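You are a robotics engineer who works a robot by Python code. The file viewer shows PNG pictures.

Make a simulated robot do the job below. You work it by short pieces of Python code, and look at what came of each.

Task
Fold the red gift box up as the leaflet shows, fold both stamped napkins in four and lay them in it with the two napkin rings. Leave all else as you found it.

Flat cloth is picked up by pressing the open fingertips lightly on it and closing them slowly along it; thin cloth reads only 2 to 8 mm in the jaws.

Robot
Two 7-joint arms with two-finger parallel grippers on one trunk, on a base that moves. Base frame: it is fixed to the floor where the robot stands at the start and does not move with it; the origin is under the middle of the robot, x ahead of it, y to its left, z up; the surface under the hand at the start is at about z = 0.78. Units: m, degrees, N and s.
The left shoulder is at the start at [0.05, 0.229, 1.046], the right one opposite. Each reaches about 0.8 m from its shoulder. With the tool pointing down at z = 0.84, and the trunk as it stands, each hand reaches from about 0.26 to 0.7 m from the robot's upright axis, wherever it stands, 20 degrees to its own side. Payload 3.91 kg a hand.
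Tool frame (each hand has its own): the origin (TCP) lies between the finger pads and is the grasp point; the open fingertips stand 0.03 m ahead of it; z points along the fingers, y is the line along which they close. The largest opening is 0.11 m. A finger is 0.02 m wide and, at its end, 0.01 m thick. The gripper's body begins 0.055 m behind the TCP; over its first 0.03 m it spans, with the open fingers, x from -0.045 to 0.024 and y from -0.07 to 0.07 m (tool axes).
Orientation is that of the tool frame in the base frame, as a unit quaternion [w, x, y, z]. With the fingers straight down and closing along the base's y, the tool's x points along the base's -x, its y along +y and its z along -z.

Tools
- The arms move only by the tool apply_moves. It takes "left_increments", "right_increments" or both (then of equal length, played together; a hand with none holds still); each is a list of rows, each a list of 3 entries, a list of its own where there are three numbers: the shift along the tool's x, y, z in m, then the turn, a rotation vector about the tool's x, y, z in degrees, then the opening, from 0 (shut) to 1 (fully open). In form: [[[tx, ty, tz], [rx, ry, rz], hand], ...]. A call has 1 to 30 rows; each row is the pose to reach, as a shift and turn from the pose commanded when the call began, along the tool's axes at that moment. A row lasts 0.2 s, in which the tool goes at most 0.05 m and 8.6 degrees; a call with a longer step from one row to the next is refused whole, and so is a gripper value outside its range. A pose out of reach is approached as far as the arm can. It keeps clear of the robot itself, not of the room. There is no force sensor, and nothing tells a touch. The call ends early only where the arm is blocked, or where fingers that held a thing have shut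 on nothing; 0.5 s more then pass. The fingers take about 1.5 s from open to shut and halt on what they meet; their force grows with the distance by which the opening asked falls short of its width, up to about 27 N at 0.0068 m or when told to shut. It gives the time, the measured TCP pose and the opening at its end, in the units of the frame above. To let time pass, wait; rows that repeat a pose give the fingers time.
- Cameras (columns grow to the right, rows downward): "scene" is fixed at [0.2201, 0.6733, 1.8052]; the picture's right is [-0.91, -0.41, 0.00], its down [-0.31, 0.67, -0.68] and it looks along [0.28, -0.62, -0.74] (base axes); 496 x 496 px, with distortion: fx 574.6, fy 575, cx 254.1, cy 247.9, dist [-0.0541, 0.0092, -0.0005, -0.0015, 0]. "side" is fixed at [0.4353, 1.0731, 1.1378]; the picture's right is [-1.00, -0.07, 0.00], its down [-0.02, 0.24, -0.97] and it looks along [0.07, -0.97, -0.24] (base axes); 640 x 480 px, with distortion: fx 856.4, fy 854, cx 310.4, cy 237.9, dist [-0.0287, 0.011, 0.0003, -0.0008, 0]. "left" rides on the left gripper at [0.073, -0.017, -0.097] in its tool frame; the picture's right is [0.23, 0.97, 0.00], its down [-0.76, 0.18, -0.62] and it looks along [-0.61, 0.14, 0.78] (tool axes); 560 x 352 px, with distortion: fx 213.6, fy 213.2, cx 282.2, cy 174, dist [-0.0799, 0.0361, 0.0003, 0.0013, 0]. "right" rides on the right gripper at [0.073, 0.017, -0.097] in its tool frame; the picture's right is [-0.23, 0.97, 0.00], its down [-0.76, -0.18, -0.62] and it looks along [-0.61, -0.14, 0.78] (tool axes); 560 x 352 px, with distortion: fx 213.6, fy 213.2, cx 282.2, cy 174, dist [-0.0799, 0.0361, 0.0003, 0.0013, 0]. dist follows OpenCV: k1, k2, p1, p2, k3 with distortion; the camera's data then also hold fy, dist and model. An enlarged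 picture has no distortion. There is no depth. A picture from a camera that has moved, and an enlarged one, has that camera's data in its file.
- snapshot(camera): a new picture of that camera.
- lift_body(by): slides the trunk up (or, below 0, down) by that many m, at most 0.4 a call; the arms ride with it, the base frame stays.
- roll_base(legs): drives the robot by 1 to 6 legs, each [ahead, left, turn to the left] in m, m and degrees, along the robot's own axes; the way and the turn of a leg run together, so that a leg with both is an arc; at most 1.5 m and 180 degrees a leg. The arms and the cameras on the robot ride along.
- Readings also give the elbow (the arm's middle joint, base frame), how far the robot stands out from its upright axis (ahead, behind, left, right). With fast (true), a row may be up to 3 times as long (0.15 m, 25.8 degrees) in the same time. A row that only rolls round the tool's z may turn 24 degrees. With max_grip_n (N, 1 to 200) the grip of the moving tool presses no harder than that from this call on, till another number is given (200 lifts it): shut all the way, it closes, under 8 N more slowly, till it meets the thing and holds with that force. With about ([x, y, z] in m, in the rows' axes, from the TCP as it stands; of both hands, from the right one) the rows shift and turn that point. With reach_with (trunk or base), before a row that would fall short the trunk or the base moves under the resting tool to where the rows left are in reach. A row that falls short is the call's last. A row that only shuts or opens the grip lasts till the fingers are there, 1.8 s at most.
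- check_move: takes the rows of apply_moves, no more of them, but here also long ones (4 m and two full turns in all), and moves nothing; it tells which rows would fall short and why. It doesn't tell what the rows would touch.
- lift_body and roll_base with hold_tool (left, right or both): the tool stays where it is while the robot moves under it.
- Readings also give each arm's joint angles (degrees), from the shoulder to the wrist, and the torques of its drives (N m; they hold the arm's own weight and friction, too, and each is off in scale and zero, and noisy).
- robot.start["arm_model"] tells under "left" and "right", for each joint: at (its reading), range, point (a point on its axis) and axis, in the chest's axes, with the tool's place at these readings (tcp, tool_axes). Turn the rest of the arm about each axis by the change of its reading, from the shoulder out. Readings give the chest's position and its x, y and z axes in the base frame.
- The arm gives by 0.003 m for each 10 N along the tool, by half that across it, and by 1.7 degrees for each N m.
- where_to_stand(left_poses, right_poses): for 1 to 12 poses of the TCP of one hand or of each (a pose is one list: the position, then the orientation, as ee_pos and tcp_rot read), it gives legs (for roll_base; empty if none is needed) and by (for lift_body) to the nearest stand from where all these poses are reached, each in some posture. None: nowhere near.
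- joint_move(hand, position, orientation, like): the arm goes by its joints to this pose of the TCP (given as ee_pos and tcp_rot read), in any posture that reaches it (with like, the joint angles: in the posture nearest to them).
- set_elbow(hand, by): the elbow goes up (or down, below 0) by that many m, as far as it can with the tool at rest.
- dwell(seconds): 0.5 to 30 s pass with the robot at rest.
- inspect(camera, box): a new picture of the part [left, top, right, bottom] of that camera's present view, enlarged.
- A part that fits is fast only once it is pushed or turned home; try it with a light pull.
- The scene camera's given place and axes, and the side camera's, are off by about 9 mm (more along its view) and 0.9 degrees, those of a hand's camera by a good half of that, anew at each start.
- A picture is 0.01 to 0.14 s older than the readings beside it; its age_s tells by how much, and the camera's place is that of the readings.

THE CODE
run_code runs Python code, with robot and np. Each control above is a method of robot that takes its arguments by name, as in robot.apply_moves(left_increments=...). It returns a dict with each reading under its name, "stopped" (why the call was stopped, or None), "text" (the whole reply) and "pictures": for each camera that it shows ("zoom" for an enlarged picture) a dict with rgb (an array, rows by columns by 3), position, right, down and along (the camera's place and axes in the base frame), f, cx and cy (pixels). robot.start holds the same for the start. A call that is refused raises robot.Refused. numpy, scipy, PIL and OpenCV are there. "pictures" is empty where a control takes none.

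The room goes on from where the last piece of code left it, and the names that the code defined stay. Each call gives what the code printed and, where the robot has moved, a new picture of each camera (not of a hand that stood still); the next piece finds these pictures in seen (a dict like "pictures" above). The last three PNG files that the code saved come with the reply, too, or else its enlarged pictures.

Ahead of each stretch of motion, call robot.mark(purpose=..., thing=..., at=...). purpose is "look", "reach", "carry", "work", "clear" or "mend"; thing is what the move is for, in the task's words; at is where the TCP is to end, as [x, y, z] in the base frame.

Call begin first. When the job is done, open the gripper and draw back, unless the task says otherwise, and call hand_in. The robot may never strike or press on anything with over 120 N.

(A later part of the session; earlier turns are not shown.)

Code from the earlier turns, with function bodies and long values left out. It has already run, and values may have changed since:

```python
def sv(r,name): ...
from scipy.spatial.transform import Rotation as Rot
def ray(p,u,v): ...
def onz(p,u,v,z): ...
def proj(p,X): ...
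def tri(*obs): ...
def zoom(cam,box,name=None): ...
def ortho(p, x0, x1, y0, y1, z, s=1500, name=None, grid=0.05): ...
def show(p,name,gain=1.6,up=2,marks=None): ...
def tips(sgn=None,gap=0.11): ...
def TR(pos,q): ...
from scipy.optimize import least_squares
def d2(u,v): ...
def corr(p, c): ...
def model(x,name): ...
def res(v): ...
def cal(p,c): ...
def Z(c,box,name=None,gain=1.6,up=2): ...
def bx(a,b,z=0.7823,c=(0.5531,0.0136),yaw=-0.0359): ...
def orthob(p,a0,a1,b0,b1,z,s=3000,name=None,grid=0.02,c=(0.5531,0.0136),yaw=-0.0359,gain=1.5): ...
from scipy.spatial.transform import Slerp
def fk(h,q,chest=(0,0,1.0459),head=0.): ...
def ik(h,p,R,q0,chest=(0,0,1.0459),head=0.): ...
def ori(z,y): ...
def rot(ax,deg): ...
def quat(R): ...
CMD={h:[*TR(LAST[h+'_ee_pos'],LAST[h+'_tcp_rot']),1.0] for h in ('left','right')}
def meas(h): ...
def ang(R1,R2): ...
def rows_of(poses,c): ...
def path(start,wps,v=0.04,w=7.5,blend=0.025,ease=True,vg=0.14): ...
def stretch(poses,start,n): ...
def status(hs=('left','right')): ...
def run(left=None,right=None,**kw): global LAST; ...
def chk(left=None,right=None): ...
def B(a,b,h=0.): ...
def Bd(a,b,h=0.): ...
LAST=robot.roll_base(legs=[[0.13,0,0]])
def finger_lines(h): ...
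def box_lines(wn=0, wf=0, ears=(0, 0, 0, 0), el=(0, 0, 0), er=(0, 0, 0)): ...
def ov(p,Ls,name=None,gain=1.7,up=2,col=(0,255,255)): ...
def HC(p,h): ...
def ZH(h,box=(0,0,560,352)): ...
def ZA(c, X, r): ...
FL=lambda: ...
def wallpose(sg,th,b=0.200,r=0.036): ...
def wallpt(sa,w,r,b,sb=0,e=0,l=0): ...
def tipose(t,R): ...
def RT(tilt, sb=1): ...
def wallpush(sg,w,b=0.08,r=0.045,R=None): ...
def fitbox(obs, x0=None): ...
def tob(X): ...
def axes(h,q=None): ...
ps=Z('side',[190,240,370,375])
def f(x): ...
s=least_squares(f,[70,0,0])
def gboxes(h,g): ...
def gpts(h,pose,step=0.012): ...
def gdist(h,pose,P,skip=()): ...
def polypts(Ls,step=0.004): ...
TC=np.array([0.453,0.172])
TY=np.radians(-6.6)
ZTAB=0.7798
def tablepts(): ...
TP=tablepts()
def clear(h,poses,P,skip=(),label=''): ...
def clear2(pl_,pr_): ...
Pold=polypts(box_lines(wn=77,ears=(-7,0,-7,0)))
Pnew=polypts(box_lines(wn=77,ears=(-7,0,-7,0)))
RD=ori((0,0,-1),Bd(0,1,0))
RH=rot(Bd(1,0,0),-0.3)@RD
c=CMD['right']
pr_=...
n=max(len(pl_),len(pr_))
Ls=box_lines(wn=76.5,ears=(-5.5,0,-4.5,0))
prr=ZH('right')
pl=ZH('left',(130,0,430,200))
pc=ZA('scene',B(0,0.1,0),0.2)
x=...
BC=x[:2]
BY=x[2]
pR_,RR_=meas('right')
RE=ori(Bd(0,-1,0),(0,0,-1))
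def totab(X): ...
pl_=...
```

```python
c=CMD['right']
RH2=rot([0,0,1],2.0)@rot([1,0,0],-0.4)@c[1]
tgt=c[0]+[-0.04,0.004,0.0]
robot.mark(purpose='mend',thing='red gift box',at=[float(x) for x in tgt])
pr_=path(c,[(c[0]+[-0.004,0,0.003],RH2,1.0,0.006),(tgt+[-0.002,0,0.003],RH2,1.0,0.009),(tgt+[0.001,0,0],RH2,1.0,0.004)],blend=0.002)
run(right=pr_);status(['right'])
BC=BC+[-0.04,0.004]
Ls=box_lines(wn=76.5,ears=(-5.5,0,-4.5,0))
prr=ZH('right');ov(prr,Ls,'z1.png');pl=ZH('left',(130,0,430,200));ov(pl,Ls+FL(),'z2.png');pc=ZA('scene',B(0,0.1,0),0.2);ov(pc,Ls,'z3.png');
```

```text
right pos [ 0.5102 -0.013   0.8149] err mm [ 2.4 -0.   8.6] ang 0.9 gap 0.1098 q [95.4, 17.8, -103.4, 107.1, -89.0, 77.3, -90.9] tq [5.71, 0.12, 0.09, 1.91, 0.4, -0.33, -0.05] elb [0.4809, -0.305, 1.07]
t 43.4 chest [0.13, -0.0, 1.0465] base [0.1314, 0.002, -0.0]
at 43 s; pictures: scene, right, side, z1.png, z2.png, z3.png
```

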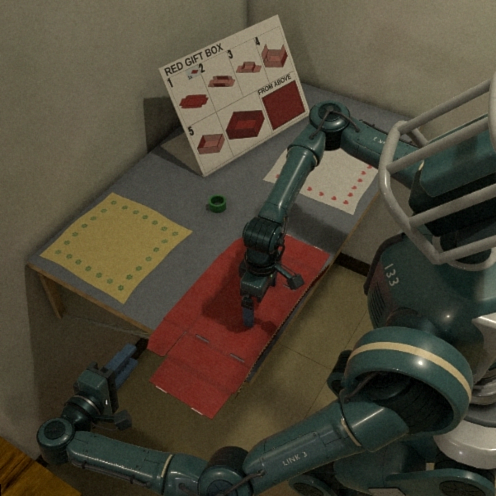

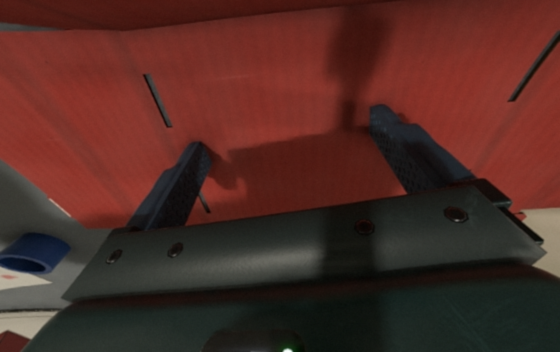

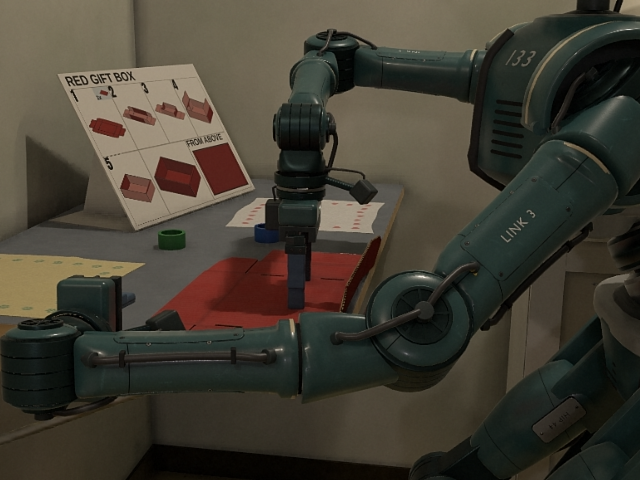

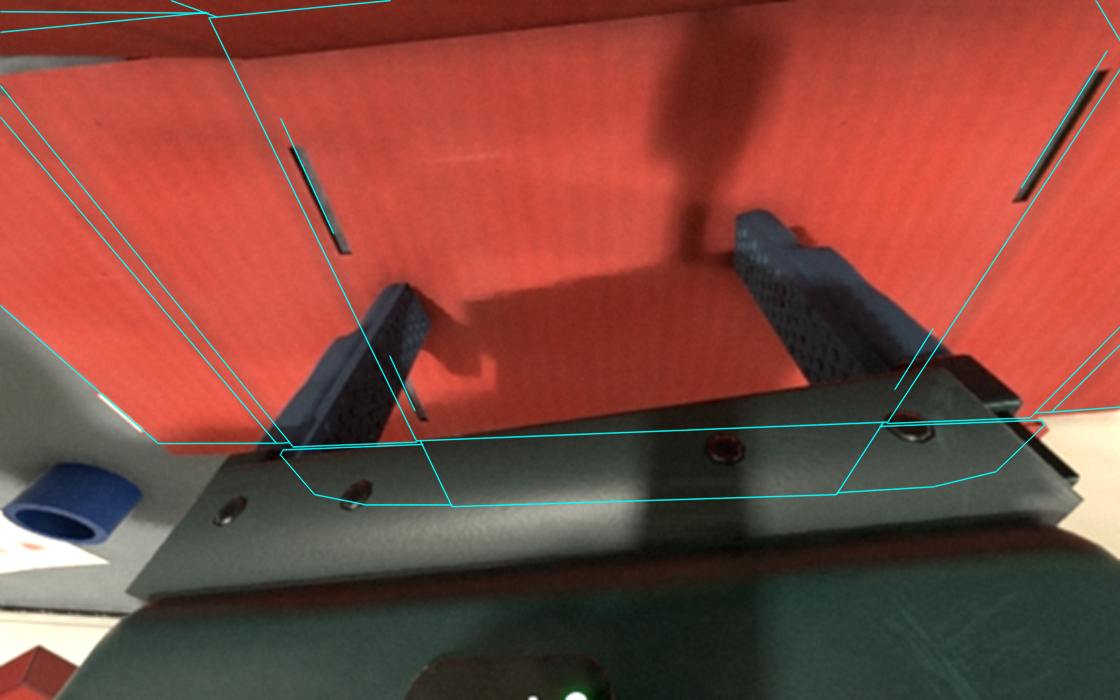

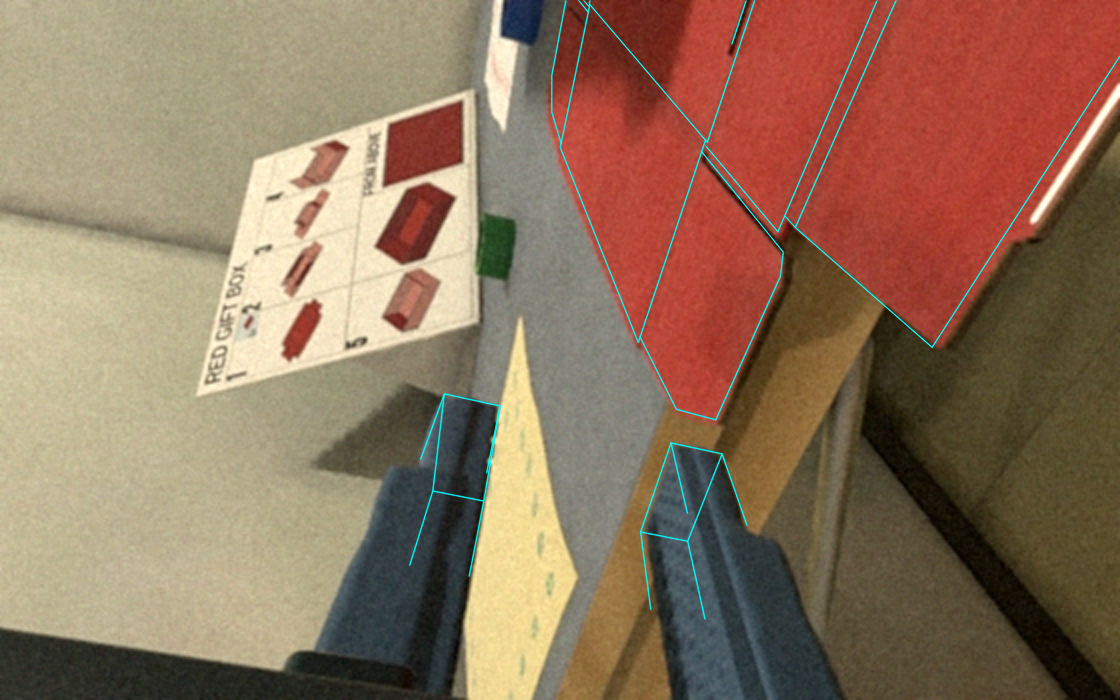

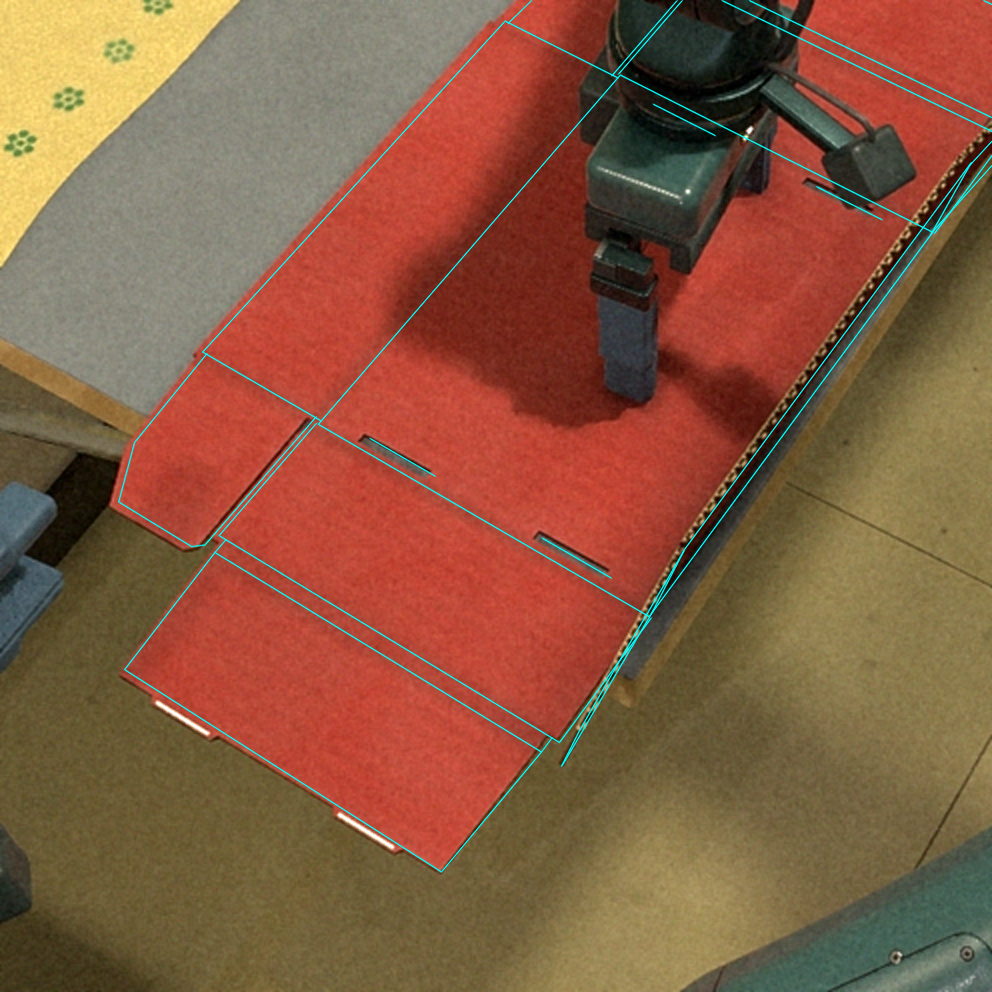

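```python
x=fitbox([(prr,(-.060,-.1068,0),296,147),(prr,(-.0265,-.1068,0),345,253),(prr,(.060,-.1068,0),424,420),(prr,(-.0265,.1068,0),1019,201),(prr,(-.060,.1068,0),1104,71),(pl,(.145,.111,0),638,348),(pc,(.145,.111,0),193,355),(pc,(.076,.244,0),121,675),(pc,(-.076,.244,0),441,873),(pc,(.060,.1068,0),362,438),(pc,(-.060,.1068,0),608,573)])
BC=x[:2];BY=x[2];RE=ori(Bd(0,-1,0),(0,0,-1))
print('tip beyond table',totab(B(0.12,0.17)))
pl_=path(CMD['left'],[(B(0.122,0.238,0.012),RE,0.3,0.025),(B(0.122,0.226,-0.001),RE,0.28,0.02),(*wallpose(1,0,r=0.04,b=0.2005),0.22,0.015)],blend=0.012)
P=polypts(box_lines(wn=76.5,ears=(-5.5,0,-4.5,0)));clear('left',pl_,P);clear('left',pl_,TP)
roll=[(*wallpose(1,t,r=0.04,b=0.2005),0.02) for t in np.linspace(7,140,20)]
chk(left=pl_+roll)
Pf=polypts(box_lines(wn=76.5,ears=(-5.5,0,-4.5,0))[-6:]);clear('left',roll,Pf);clear('left',roll,TP)
robot.mark(purpose='reach',thing='red gift box',at=[float(x) for x in pl_[-1][0]])
run(left=pl_);status()
Ls=box_lines(wn=76.5,ears=(-5.5,0,-4.5,0))
pl=ZH('left',(190,60,390,190));ov(pl,Ls+FL(),'z2.png');pc=ZA('scene',B(0.1,0.17,0),0.08);ov(pc,Ls+FL(),'z3.png');
```

```text
box [0.5276 0.0188] yaw -7.97 res mm [-0.9 -0.6 -0.3 -0.3 -0.  -0.1 -0.4 -1.5 -1.4 -1.9 -0.   2.3 -0.7  0.2
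 -0.5 -0.2  0.2 -0.8 -0.5  0.4 -1.   0.6]
tip beyond table [0.2157 0.0235]
 min 11.1 mm row 6 / 7 tip- at [0.115 0.172 0.   ]
 min 26.1 mm row 6 / 7 tip+ at [ 0.127  0.147 -0.002]
27 rows: left hand would fall short: row 4 (row 4: the arm is stretched; short by 0.016 m and 1.0 degrees; another posture of the arm reaches the last pose; with reach_with the robot looks for a place from which the rows are in reach)
 min -2.0 mm row 19 / 20 car- at [0.045 0.237 0.   ]
 min 23.8 mm row 0 / 20 tip+ at [ 0.127  0.147 -0.002]
left pos [0.6787 0.2376 0.798 ] err mm [ 2.5 37.1 16.7] ang 0.9 gap 0.032 q [61.0, 20.6, -27.4, 8.2, 116.0, -113.4, -22.7] tq [22.45, 1.44, 1.37, 3.54, 0.73, -0.38, 0.12] elb [0.4461, 0.3299, 0.9199]
right pos [ 0.5103 -0.013   0.8149] err mm [ 2.5 -0.   8.6] ang 0.9 gap 0.1098 q [95.4, 17.9, -103.4, 107.0, -88.9, 77.3, -90.9] tq [5.55, 0.09, 0.22, 2.02, 0.29, -0.39, -0.04] elb [0.4819, -0.3049, 1.0699]
t 44.5 chest [0.13, 0.0001, 1.0464] base [0.1314, 0.002, -0.0]
at 44 s; pictures: scene, left, side, z2.png, z3.png
```

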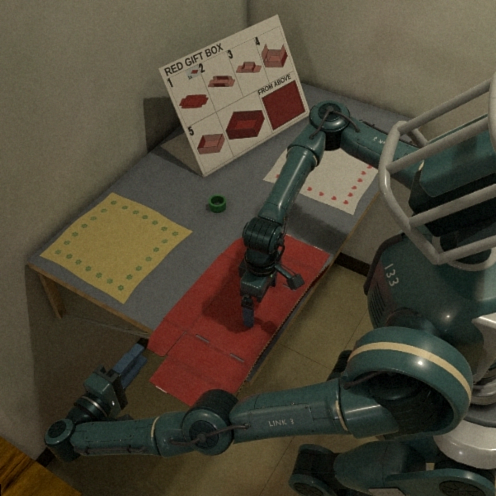

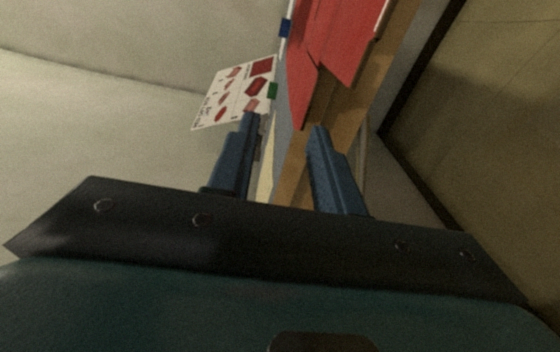

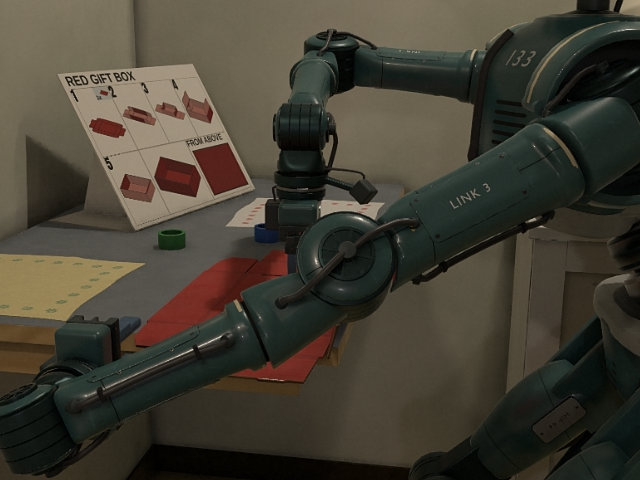

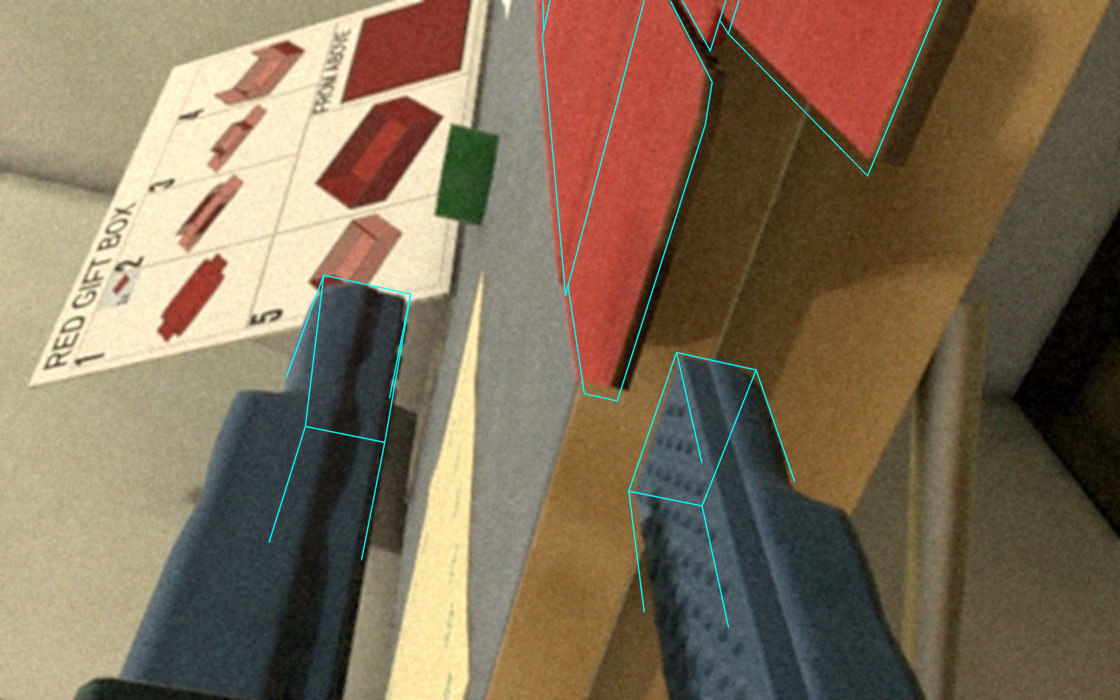

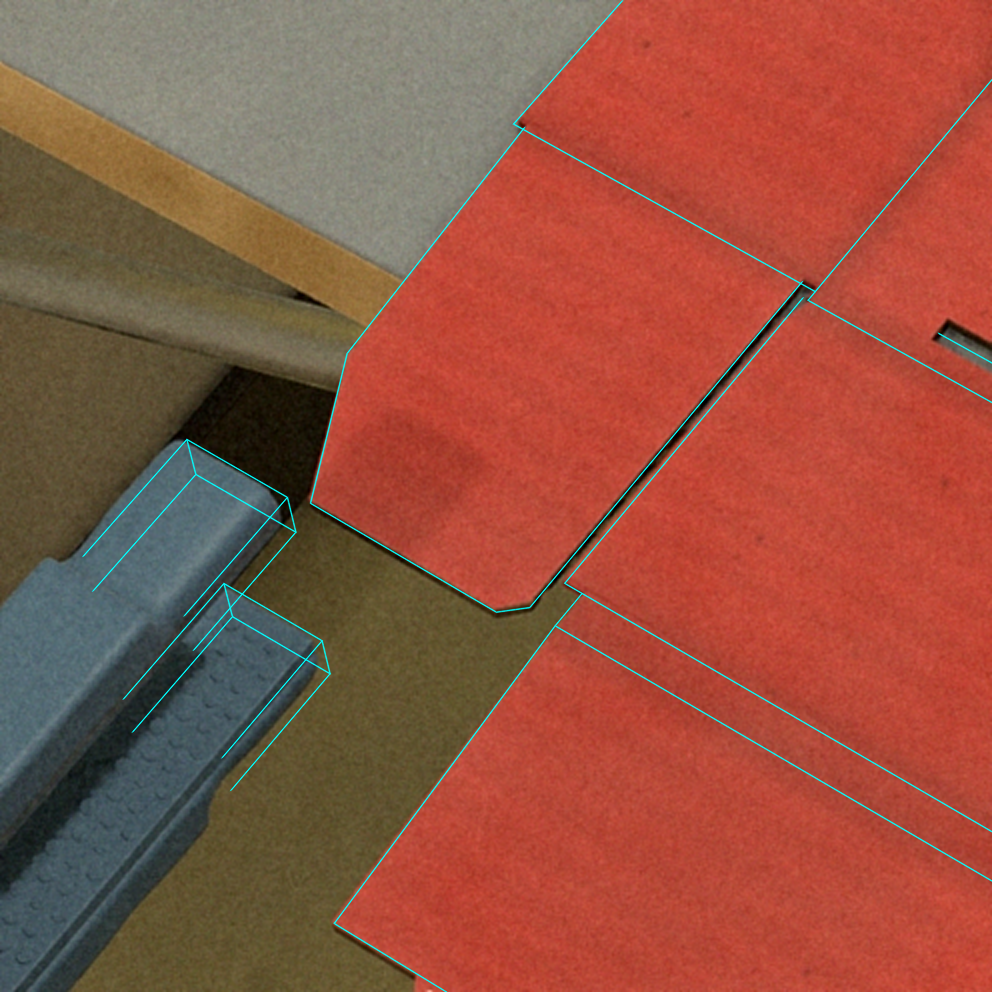

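```python
print(LAST['text'][:400])
robot.mark(purpose='reach',thing='red gift box',at=[float(x) for x in meas('left')[0]])
LAST=robot.lift_body(by=-0.07,hold_tool='both');print(LAST['text'][:200]);status()
Ls=box_lines(wn=76.5,ears=(-5.5,0,-4.5,0))
prr=ZH('right');ov(prr,Ls,'z1.png');pc=ZA('scene',B(0.05,0.15,0),0.14);ov(pc,Ls+FL(),'z3.png');
```

```text
t: 44.5
left_ee_pos: [0.6787, 0.2376, 0.798]
left_tcp_rot: [-0.046, 0.047, 0.711, -0.701]
left_finger_gap: 0.032
left_joint angles: [61.0, 20.6, -27.4, 8.2, 116.0, -113.4, -22.7]
left_joint torques: [22.45, 1.44, 1.37, 3.54, 0.73, -0.38, 0.12]
left_elbow: [0.4461, 0.3299, 0.9199]
left hand out of reach, approached as far as the arm can: row 4 (row 4: the arm is stretched; short by 0.016 m and 1.0 
t: 46.1
left_ee_pos: [0.6794, 0.2381, 0.798]
left_tcp_rot: [-0.047, 0.045, 0.712, -0.699]
left_finger_gap: 0.032
left_joint angles: [52.3, 28.5, -23.0, 39.9, 124.0, -106.0, -1.1]
left_joint torques: [
left pos [0.6794 0.2381 0.798 ] err mm [ 3.2 37.6 16.7] ang 1.2 gap 0.032 q [52.3, 28.5, -23.0, 39.9, 124.0, -106.0, -1.1] tq [20.93, 2.1, 3.55, 3.77, 0.91, -0.15, 0.04] elb [0.41, 0.3708, 0.8221]
right pos [ 0.5099 -0.0132  0.815 ] err mm [ 2.1 -0.2  8.7] ang 0.9 gap 0.1098 q [102.9, 18.8, -98.3, 107.5, -80.0, 82.5, -92.3] tq [5.56, -0.79, 0.07, 2.04, 0.37, -0.2, 0.01] elb [0.4739, -0.3101, 1.0399]
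t 46.1 chest [0.1302, -0.0002, 0.9761] base [0.1315, 0.002, -0.0]
at 46 s; pictures: scene, side, z1.png, z3.png
```

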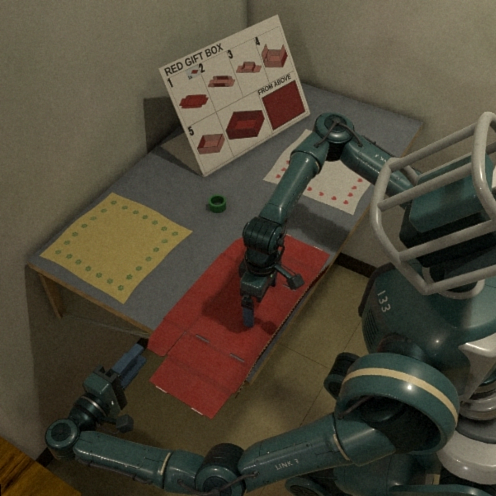

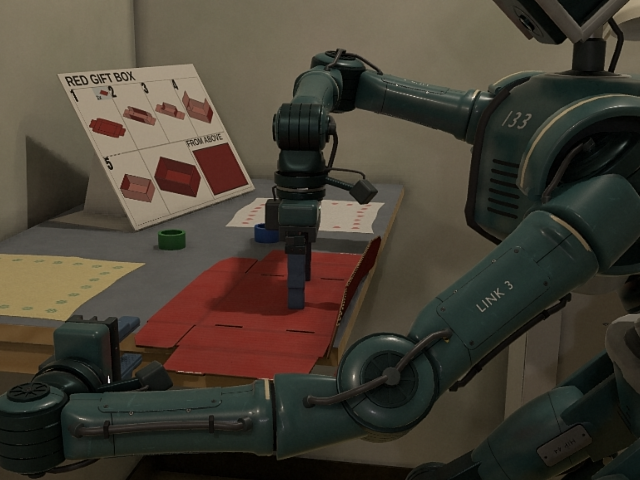

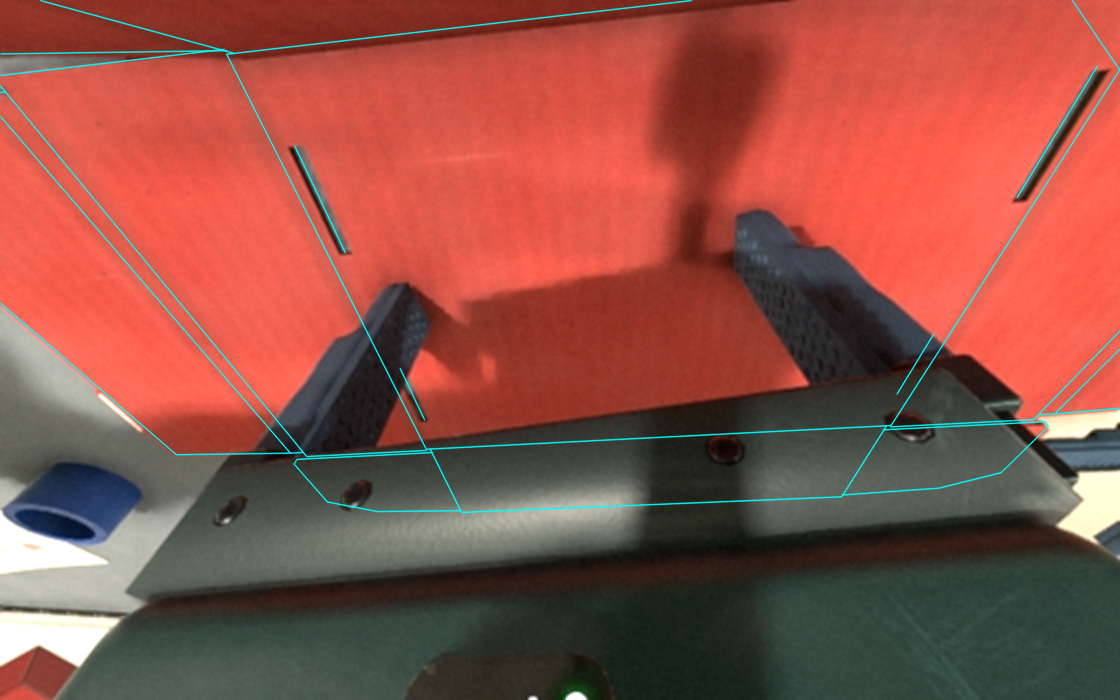

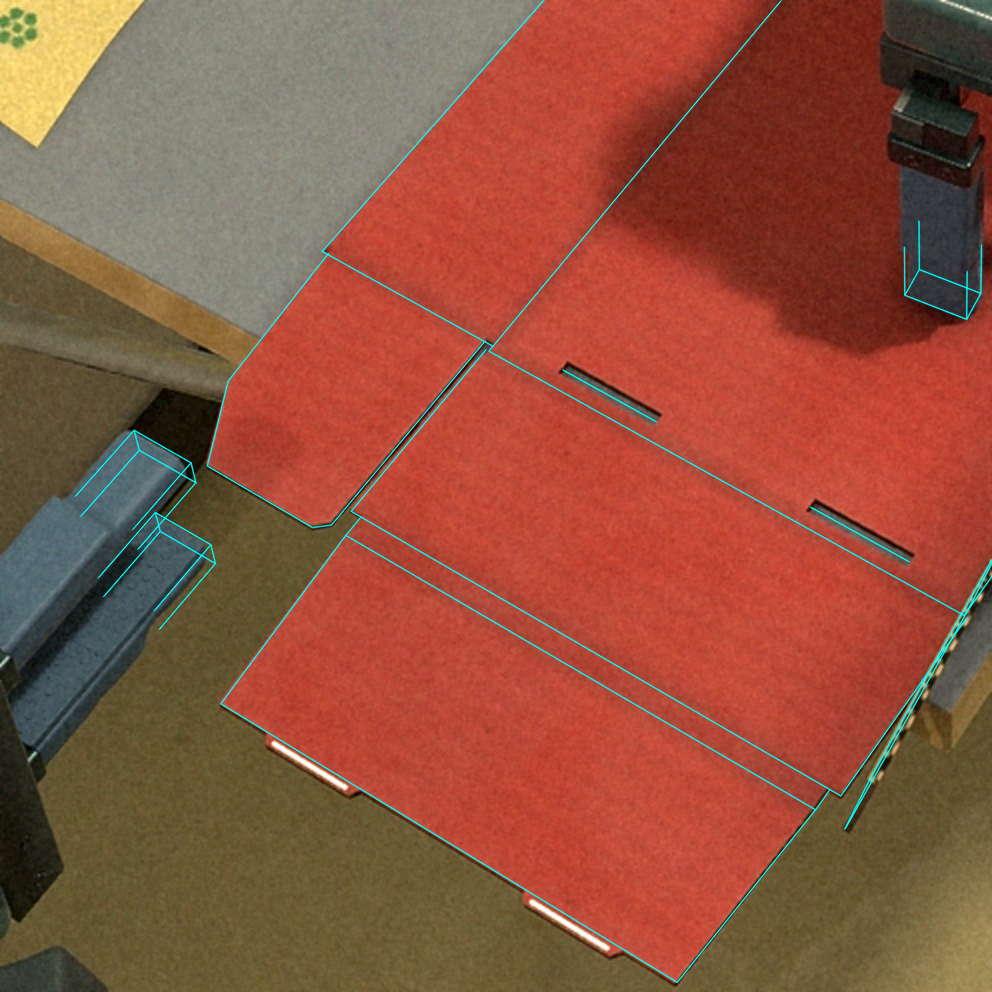

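```python
CMD['left']=[*meas('left'),0.3]
def run(left=None,right=None,check=True,**kw):
    global LAST
    L={h:list(x) for h,x in (('left',left),('right',right)) if x}
    n=max(len(x) for x in L.values())
    for h in L: L[h]+= [L[h][-1]]*(n-len(L[h]))
    if check:
        idx=sorted(set(np.linspace(0,n-1,min(n,30)).round().astype(int)))
        r=robot.check_move(**{h+'_increments':rows_of([L[h][i] for i in idx],CMD[h]) for h in L})
        if 'every row is in reach' not in r['text']: raise RuntimeError('not run: '+r['text'])
    k=int(np.ceil(n/30));cuts=[int(round(i*n/k)) for i in range(k+1)]
    for a,b in zip(cuts[:-1],cuts[1:]):
        r=robot.apply_moves(**{h+'_increments':rows_of(L[h][a:b],CMD[h]) for h in L},**kw);LAST=r
        for h in L: CMD[h]=list(L[h][b-1])
        if r['stopped'] or 'out of reach' in r['text']:
            print('STOPPED',r['stopped']);print(r['text'])
            for h in L: CMD[h]=[*meas(h),CMD[h][2]]
            raise RuntimeError('stopped')
    return True
dA=Bd(-0.0012,0,0)
def wp(t,g): p,R=wallpose(1,t,r=0.04,b=0.2005);return (p+dA,R,g)
pl_=path(CMD['left'],[(B(0.121,0.226,-0.001),RE,0.28,0.02),(*wp(0,0.22),0.015)],blend=0.01)+[wp(0,0.0)]
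robot.mark(purpose='reach',thing='red gift box',at=[float(x) for x in pl_[-1][0]])
run(left=pl_,max_grip_n=20);status(['left'])
assert LAST['left_finger_gap']>0.0012 and np.linalg.norm(meas('left')[0]-CMD['left'][0])<0.004
robot.mark(purpose='work',thing='red gift box',at=[float(x) for x in wp(138,0)[0]])
run(left=path(CMD['left'],[wp(t,0) for t in np.linspace(6,138,23)],blend=0));status()
Ls=box_lines(wn=76.5,wf=139,ears=(-5.5,0,-4.5,0))
prr=ZH('right');ov(prr,Ls,'z1.png');pc=ZA('scene',B(0.03,0.12,0),0.14);ov(pc,Ls,'z3.png');ov(Z('side',[170,230,390,395]),Ls,'z2.png');
```

```text
left pos [0.6753 0.2004 0.7815] err mm [ 0.3 -0.2  0.2] ang 0.6 gap 0.0022 q [48.4, 25.6, -22.4, 44.5, 123.5, -102.0, -1.4] tq [18.26, 2.37, 2.98, 4.22, 0.58, -0.23, 0.07] elb [0.4041, 0.3569, 0.8019]
t 48.4 chest [0.1302, -0.0002, 0.9763] base [0.1315, 0.002, -0.0]
left pos [0.6045 0.2096 0.8097] err mm [-1.5 -0.7  1.6] ang 0.5 gap 0.0025 q [30.5, 25.4, -1.7, 74.3, 117.7, -102.9, -122.1] tq [12.59, 3.63, 2.16, 3.46, -0.3, 0.05, -0.24] elb [0.34, 0.3621, 0.7449]
right pos [ 0.5097 -0.013   0.815 ] err mm [ 1.9 -0.   8.7] ang 1.0 gap 0.1098 q [102.9, 18.8, -98.3, 107.5, -80.1, 82.5, -92.4] tq [5.73, -0.58, -0.06, 2.29, 0.52, -0.06, 0.12] elb [0.4739, -0.3101, 1.0399]
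t 52.6 chest [0.1298, -0.0003, 0.9761] base [0.1315, 0.002, -0.0]
at 53 s; pictures: scene, left, side, z1.png, z3.png, z2.png
```

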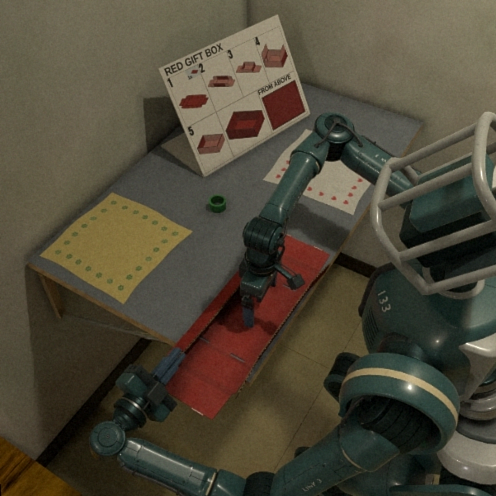

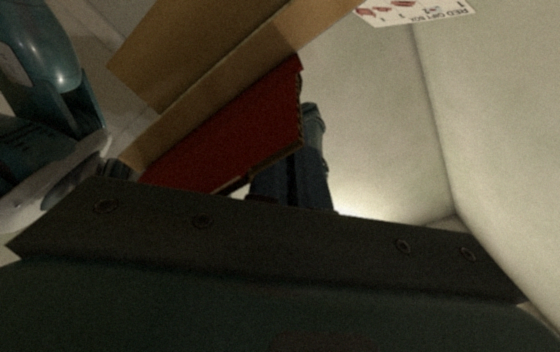

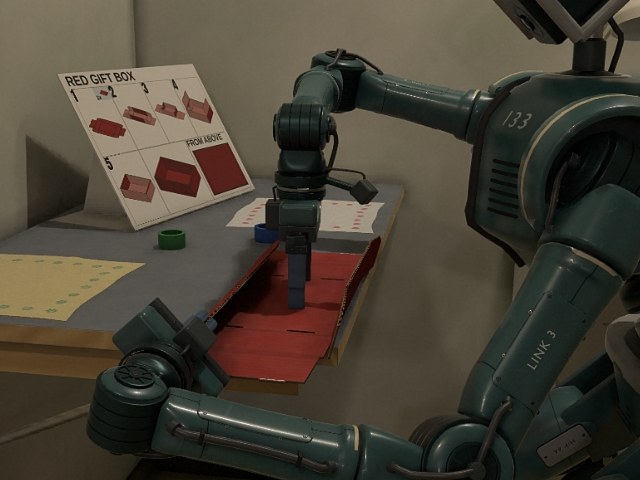

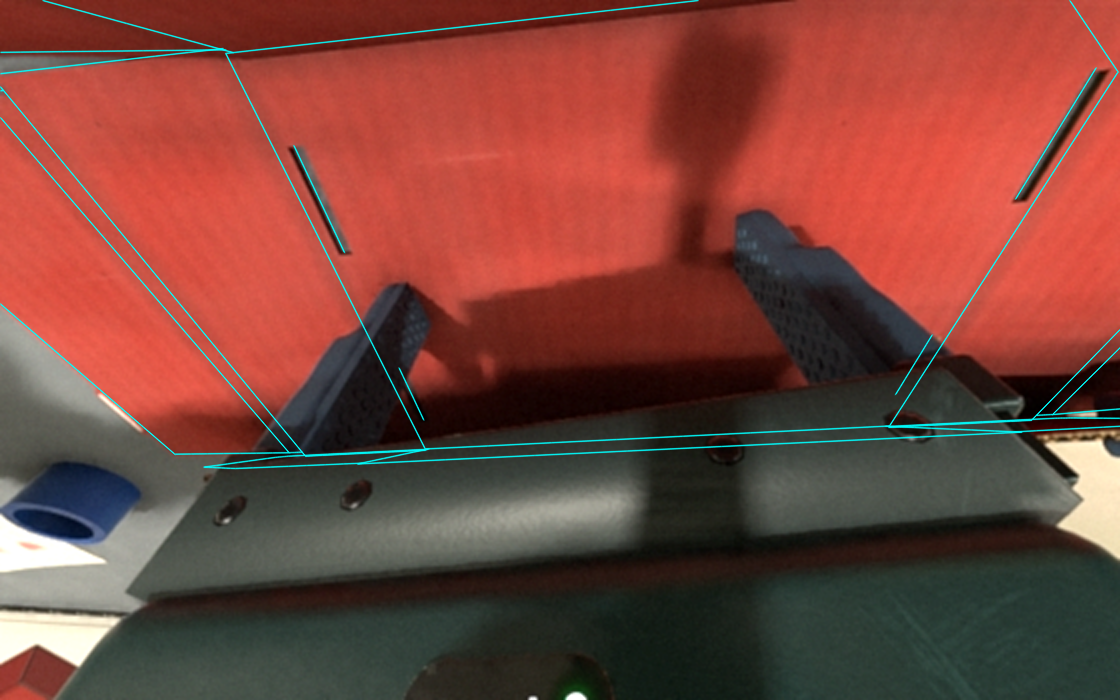

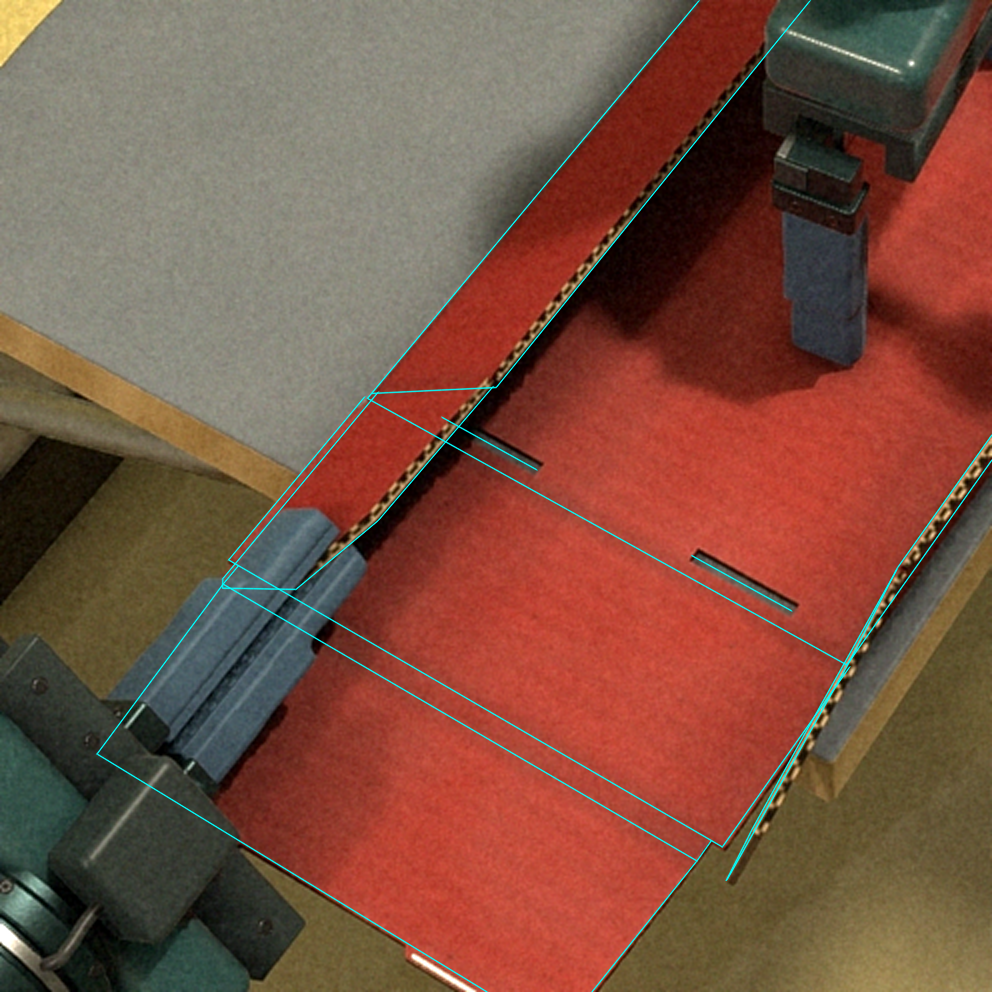

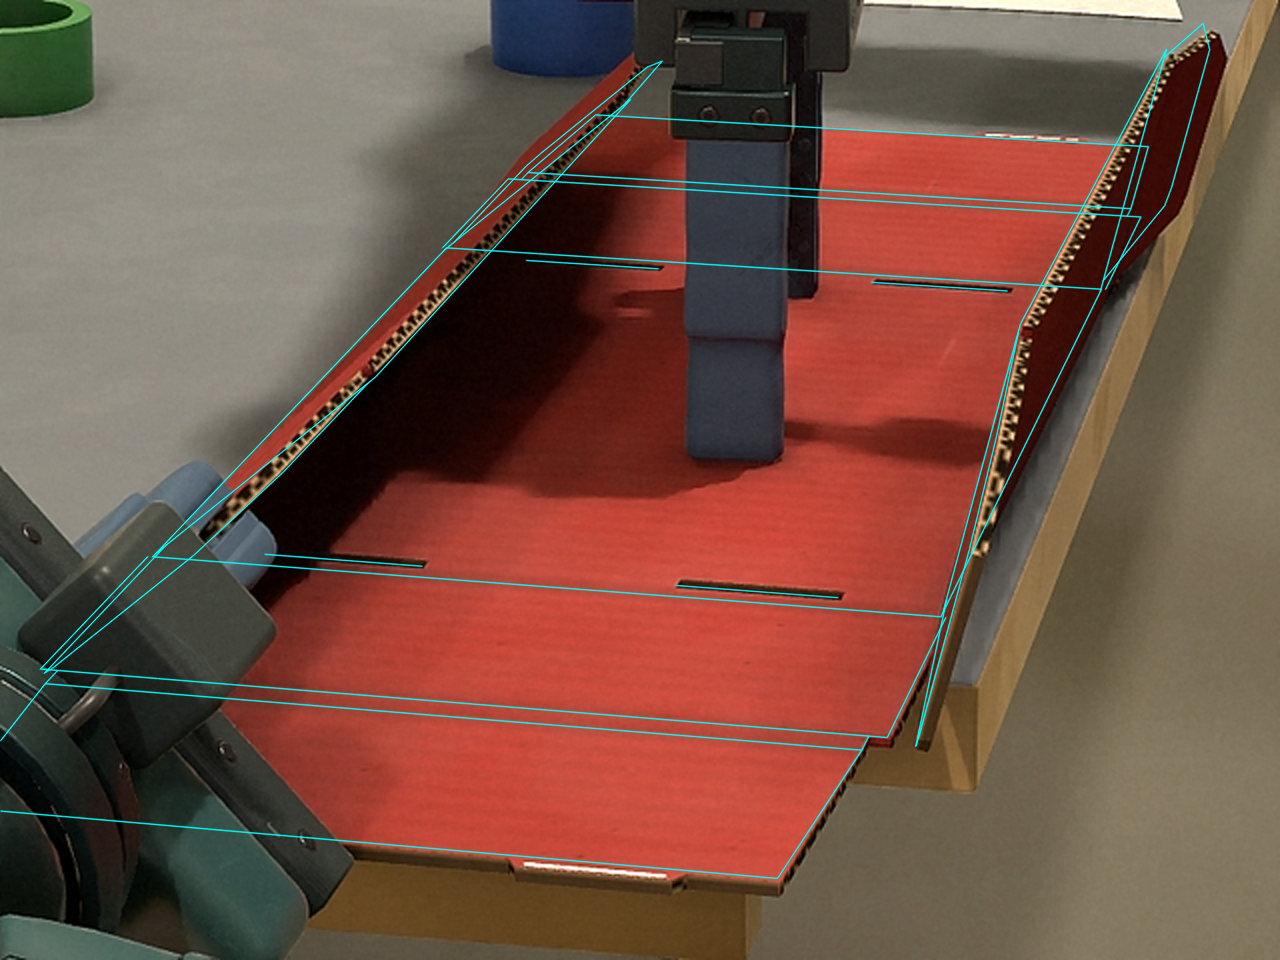

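```python
robot.mark(purpose='work',thing='red gift box',at=[float(x) for x in wp(142,0)[0]])
run(left=[wp(140,0),wp(142.5,0)]);status(['left'])
robot.mark(purpose='clear',thing='red gift box',at=[float(x) for x in wp(76,0)[0]+Bd(0,0.035,0.006)])
pl_=path(CMD['left'],[wp(t,0) for t in np.linspace(136,76,11)],blend=0)+[wp(76,0.26)]
p,R,g=pl_[-1]
pl_+=path(pl_[-1],[(p+Bd(0.004,0.035,0.006),R,0.26,0.02)])
run(left=pl_);status(['left'])
Ls=box_lines(wn=76.5,wf=76,ears=(-5.5,0,-7,0))
pc=ZA('scene',B(0.03,0.05,0),0.2);ov(pc,Ls,'z3.png');ps=Z('side',[170,230,390,395]);ov(ps,Ls,'z2.png');
```

```text
left pos [0.6042 0.2096 0.8093] err mm [ 0.2 -1.   3.6] ang 0.7 gap 0.0036 q [30.2, 25.0, -0.9, 74.6, 117.2, -103.1, -126.5] tq [10.23, 2.93, 0.71, 3.04, -0.76, -0.94, -0.34] elb [0.3392, 0.36, 0.7431]
t 53.8 chest [0.1299, -0.0004, 0.9761] base [0.1315, 0.002, -0.0]
left pos [0.6537 0.2394 0.8262] err mm [-0.1  0.5  0.1] ang 0.4 gap 0.0281 q [44.4, 29.7, -12.3, 55.8, 122.5, -104.8, -66.9] tq [19.64, 3.33, 3.52, 3.93, 0.84, 0.03, 0.04] elb [0.384, 0.3799, 0.7961]
t 57.9 chest [0.1302, -0.0002, 0.9766] base [0.1315, 0.002, -0.0]
at 58 s; pictures: scene, left, side, z3.png, z2.png
```

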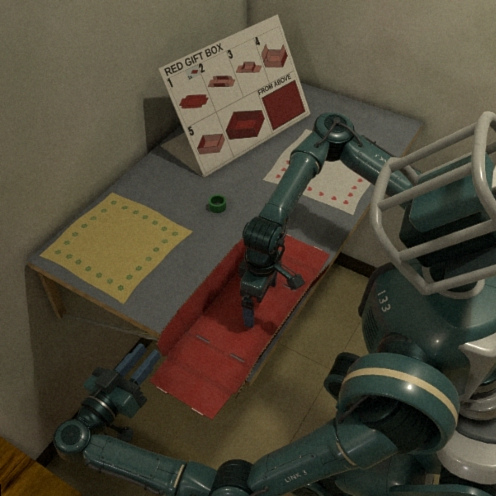

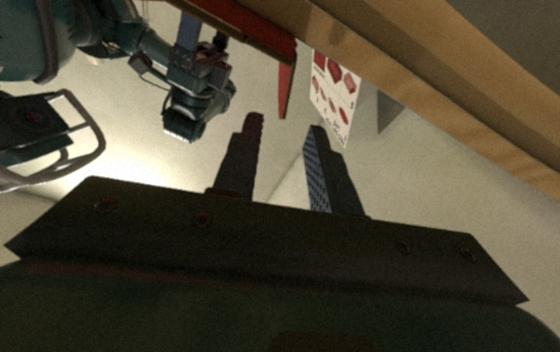

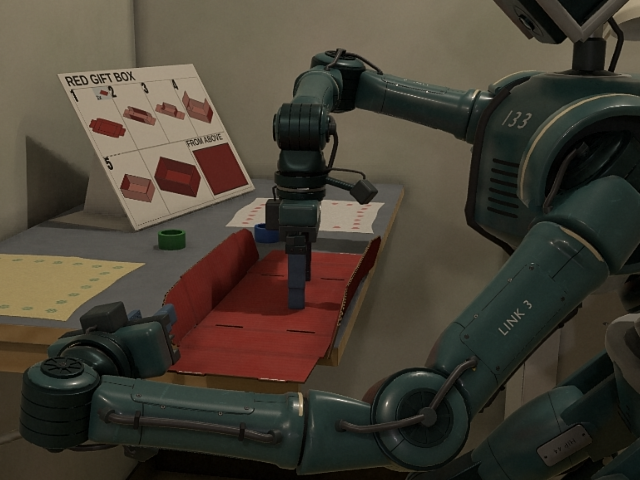

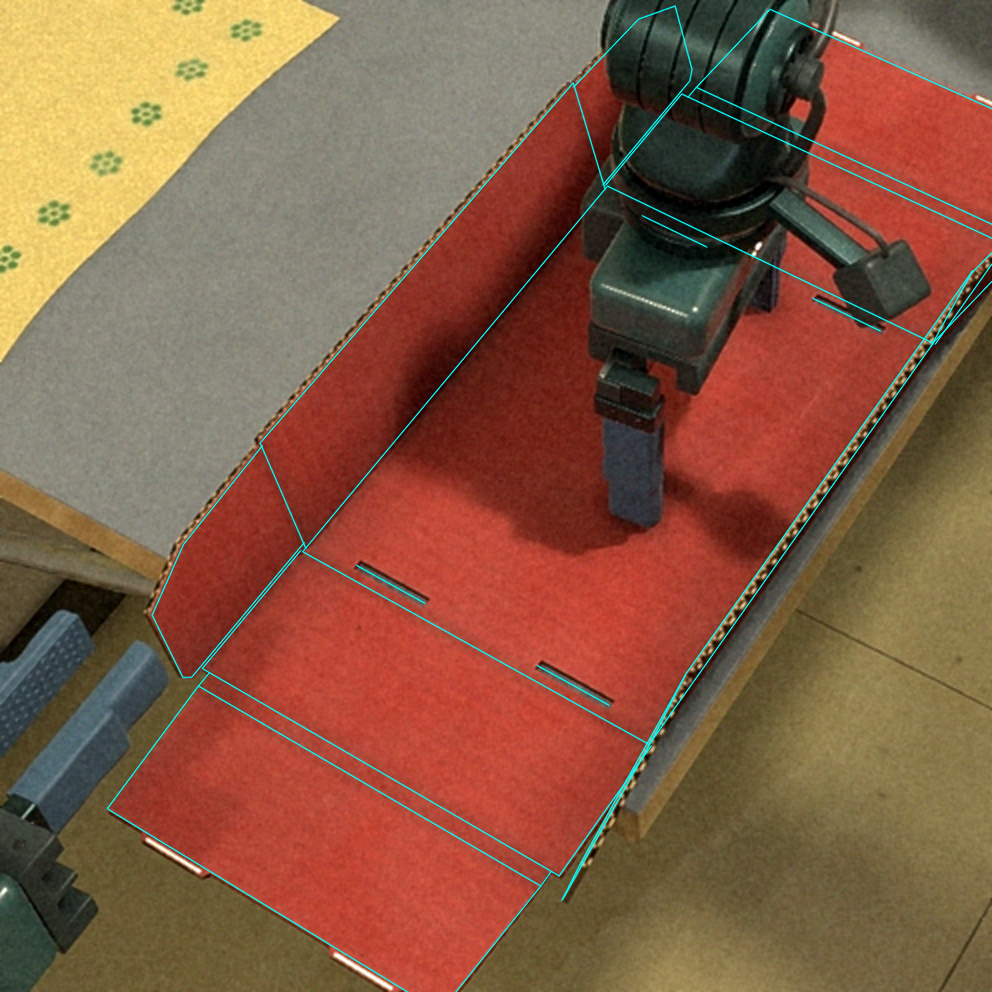

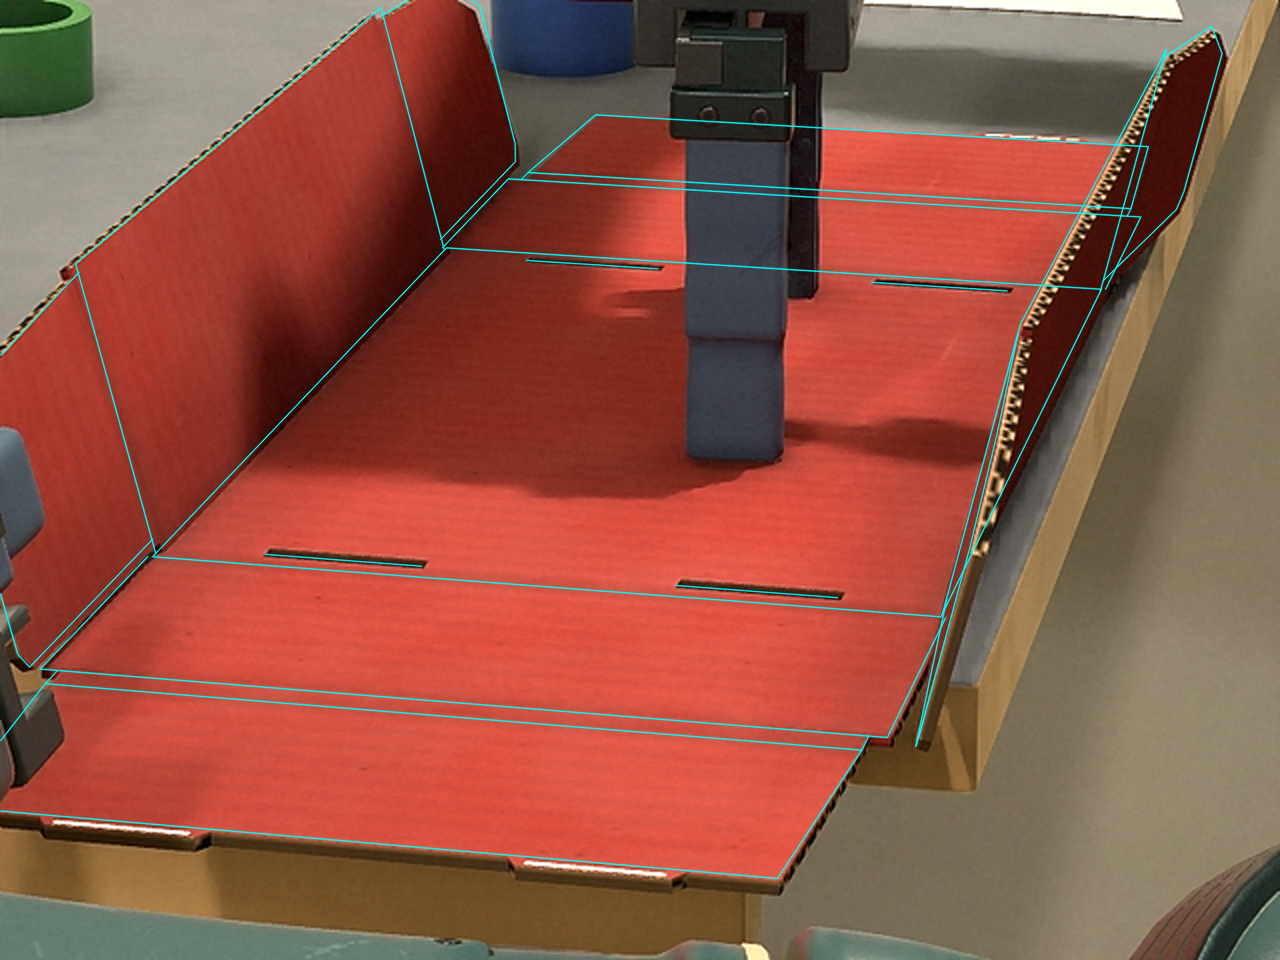

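```python
def earpoly(sa,sb,w,e): return np.array([wallpt(sa,w,r,0,sb,e,l) for r,l in((.003,0),(.003,.073),(.007,.0765),(.045,.0765),(.058,.051),(.061,0))])
def earpush(h,sa,sb,w,e,R,l=0.05,ht=0.014):
    P=polypts([earpoly(sa,sb,w,e)]);er=np.radians(e)
    d=np.array([-sa*np.sin(er),sb*np.cos(er)]);nrm=np.array([sa*np.cos(er),sb*np.sin(er)])
    base=np.array([sa*0.082,sb*0.1105])+d*l;lo,hi=0.0,0.07
    t=hi
    while t>-0.02:
        q=base+nrm*t;pose=(*tipose(B(q[0],q[1],ht),R),0.0);dd=gdist(h,pose,P)[0]
        if dd<0.0016: break
        t-=max((dd-0.0012)*0.9,0.0003)
    return pose
R30=RT(30);WN,WF=76.5,75.5
def earsweep(h,sa,sb,w,R,es,ht=0.014):
    return [earpush(h,sa,sb,w,e,R,l=np.interp(e,[0,90,135],[0.048,0.052,0.056]),ht=ht) for e in es]
sw=earsweep('left',1,1,WF,R30,[0,15,30,45,60,75,90,105,120,132])
for p in sw: print(tob(p[0]+0.03*p[1][:,2]))
R0=CMD['left'][1];Rm=Slerp([0,1],Rot.from_matrix([R0,R30]))(0.6).as_matrix()
st=sw[0][0]+Bd(0.012,0.004,0.004)
pa=path(CMD['left'],[(*tipose(B(0.13,0.205,0.04),Rm),0.1),(st,R30,0.0)],blend=0.02)
pb=path(pa[-1],[(*p,0.015) for p in sw],blend=0.004)
P=polypts(box_lines(wn=WN,wf=WF,ears=(-5.5,0,-7,0)));clear('left',pa,P,label='approach');clear('left',pa+pb,TP,label='table')
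Ls=box_lines(wn=WN,wf=WF,ears=(-5.5,0,-7,0));Pother=polypts([L for i,L in enumerate(Ls) if i!=9]);clear('left',pb,Pother,label='others');clear2(pa+pb,[(*meas('right'),1.0)])
chk(left=pa+pb);
```

```text
[0.1088 0.1585 0.014 ]
[0.0933 0.1639 0.014 ]
[0.076 0.164 0.014]
[0.0589 0.1581 0.014 ]
[0.0463 0.15   0.014 ]
[0.0356 0.1358 0.014 ]
[0.03   0.1213 0.014 ]
[0.0274 0.1084 0.014 ]
[0.0283 0.0943 0.014 ]
[0.0321 0.0826 0.014 ]
approach min 11.9 mm row 5 / 15 tip- at [0.093 0.187 0.044]
table min 11.0 mm row 23 / 27 tip+ at [ 0.019  0.124 -0.002]
others min 8.5 mm row 7 / 12 tip+ at [0.03  0.138 0.   ]
hands: min 26.9 mm ('body', 26, array([0.   , 0.038, 0.125]))
27 rows: every row is in reach
at 58 s; pictures: scene, side
```

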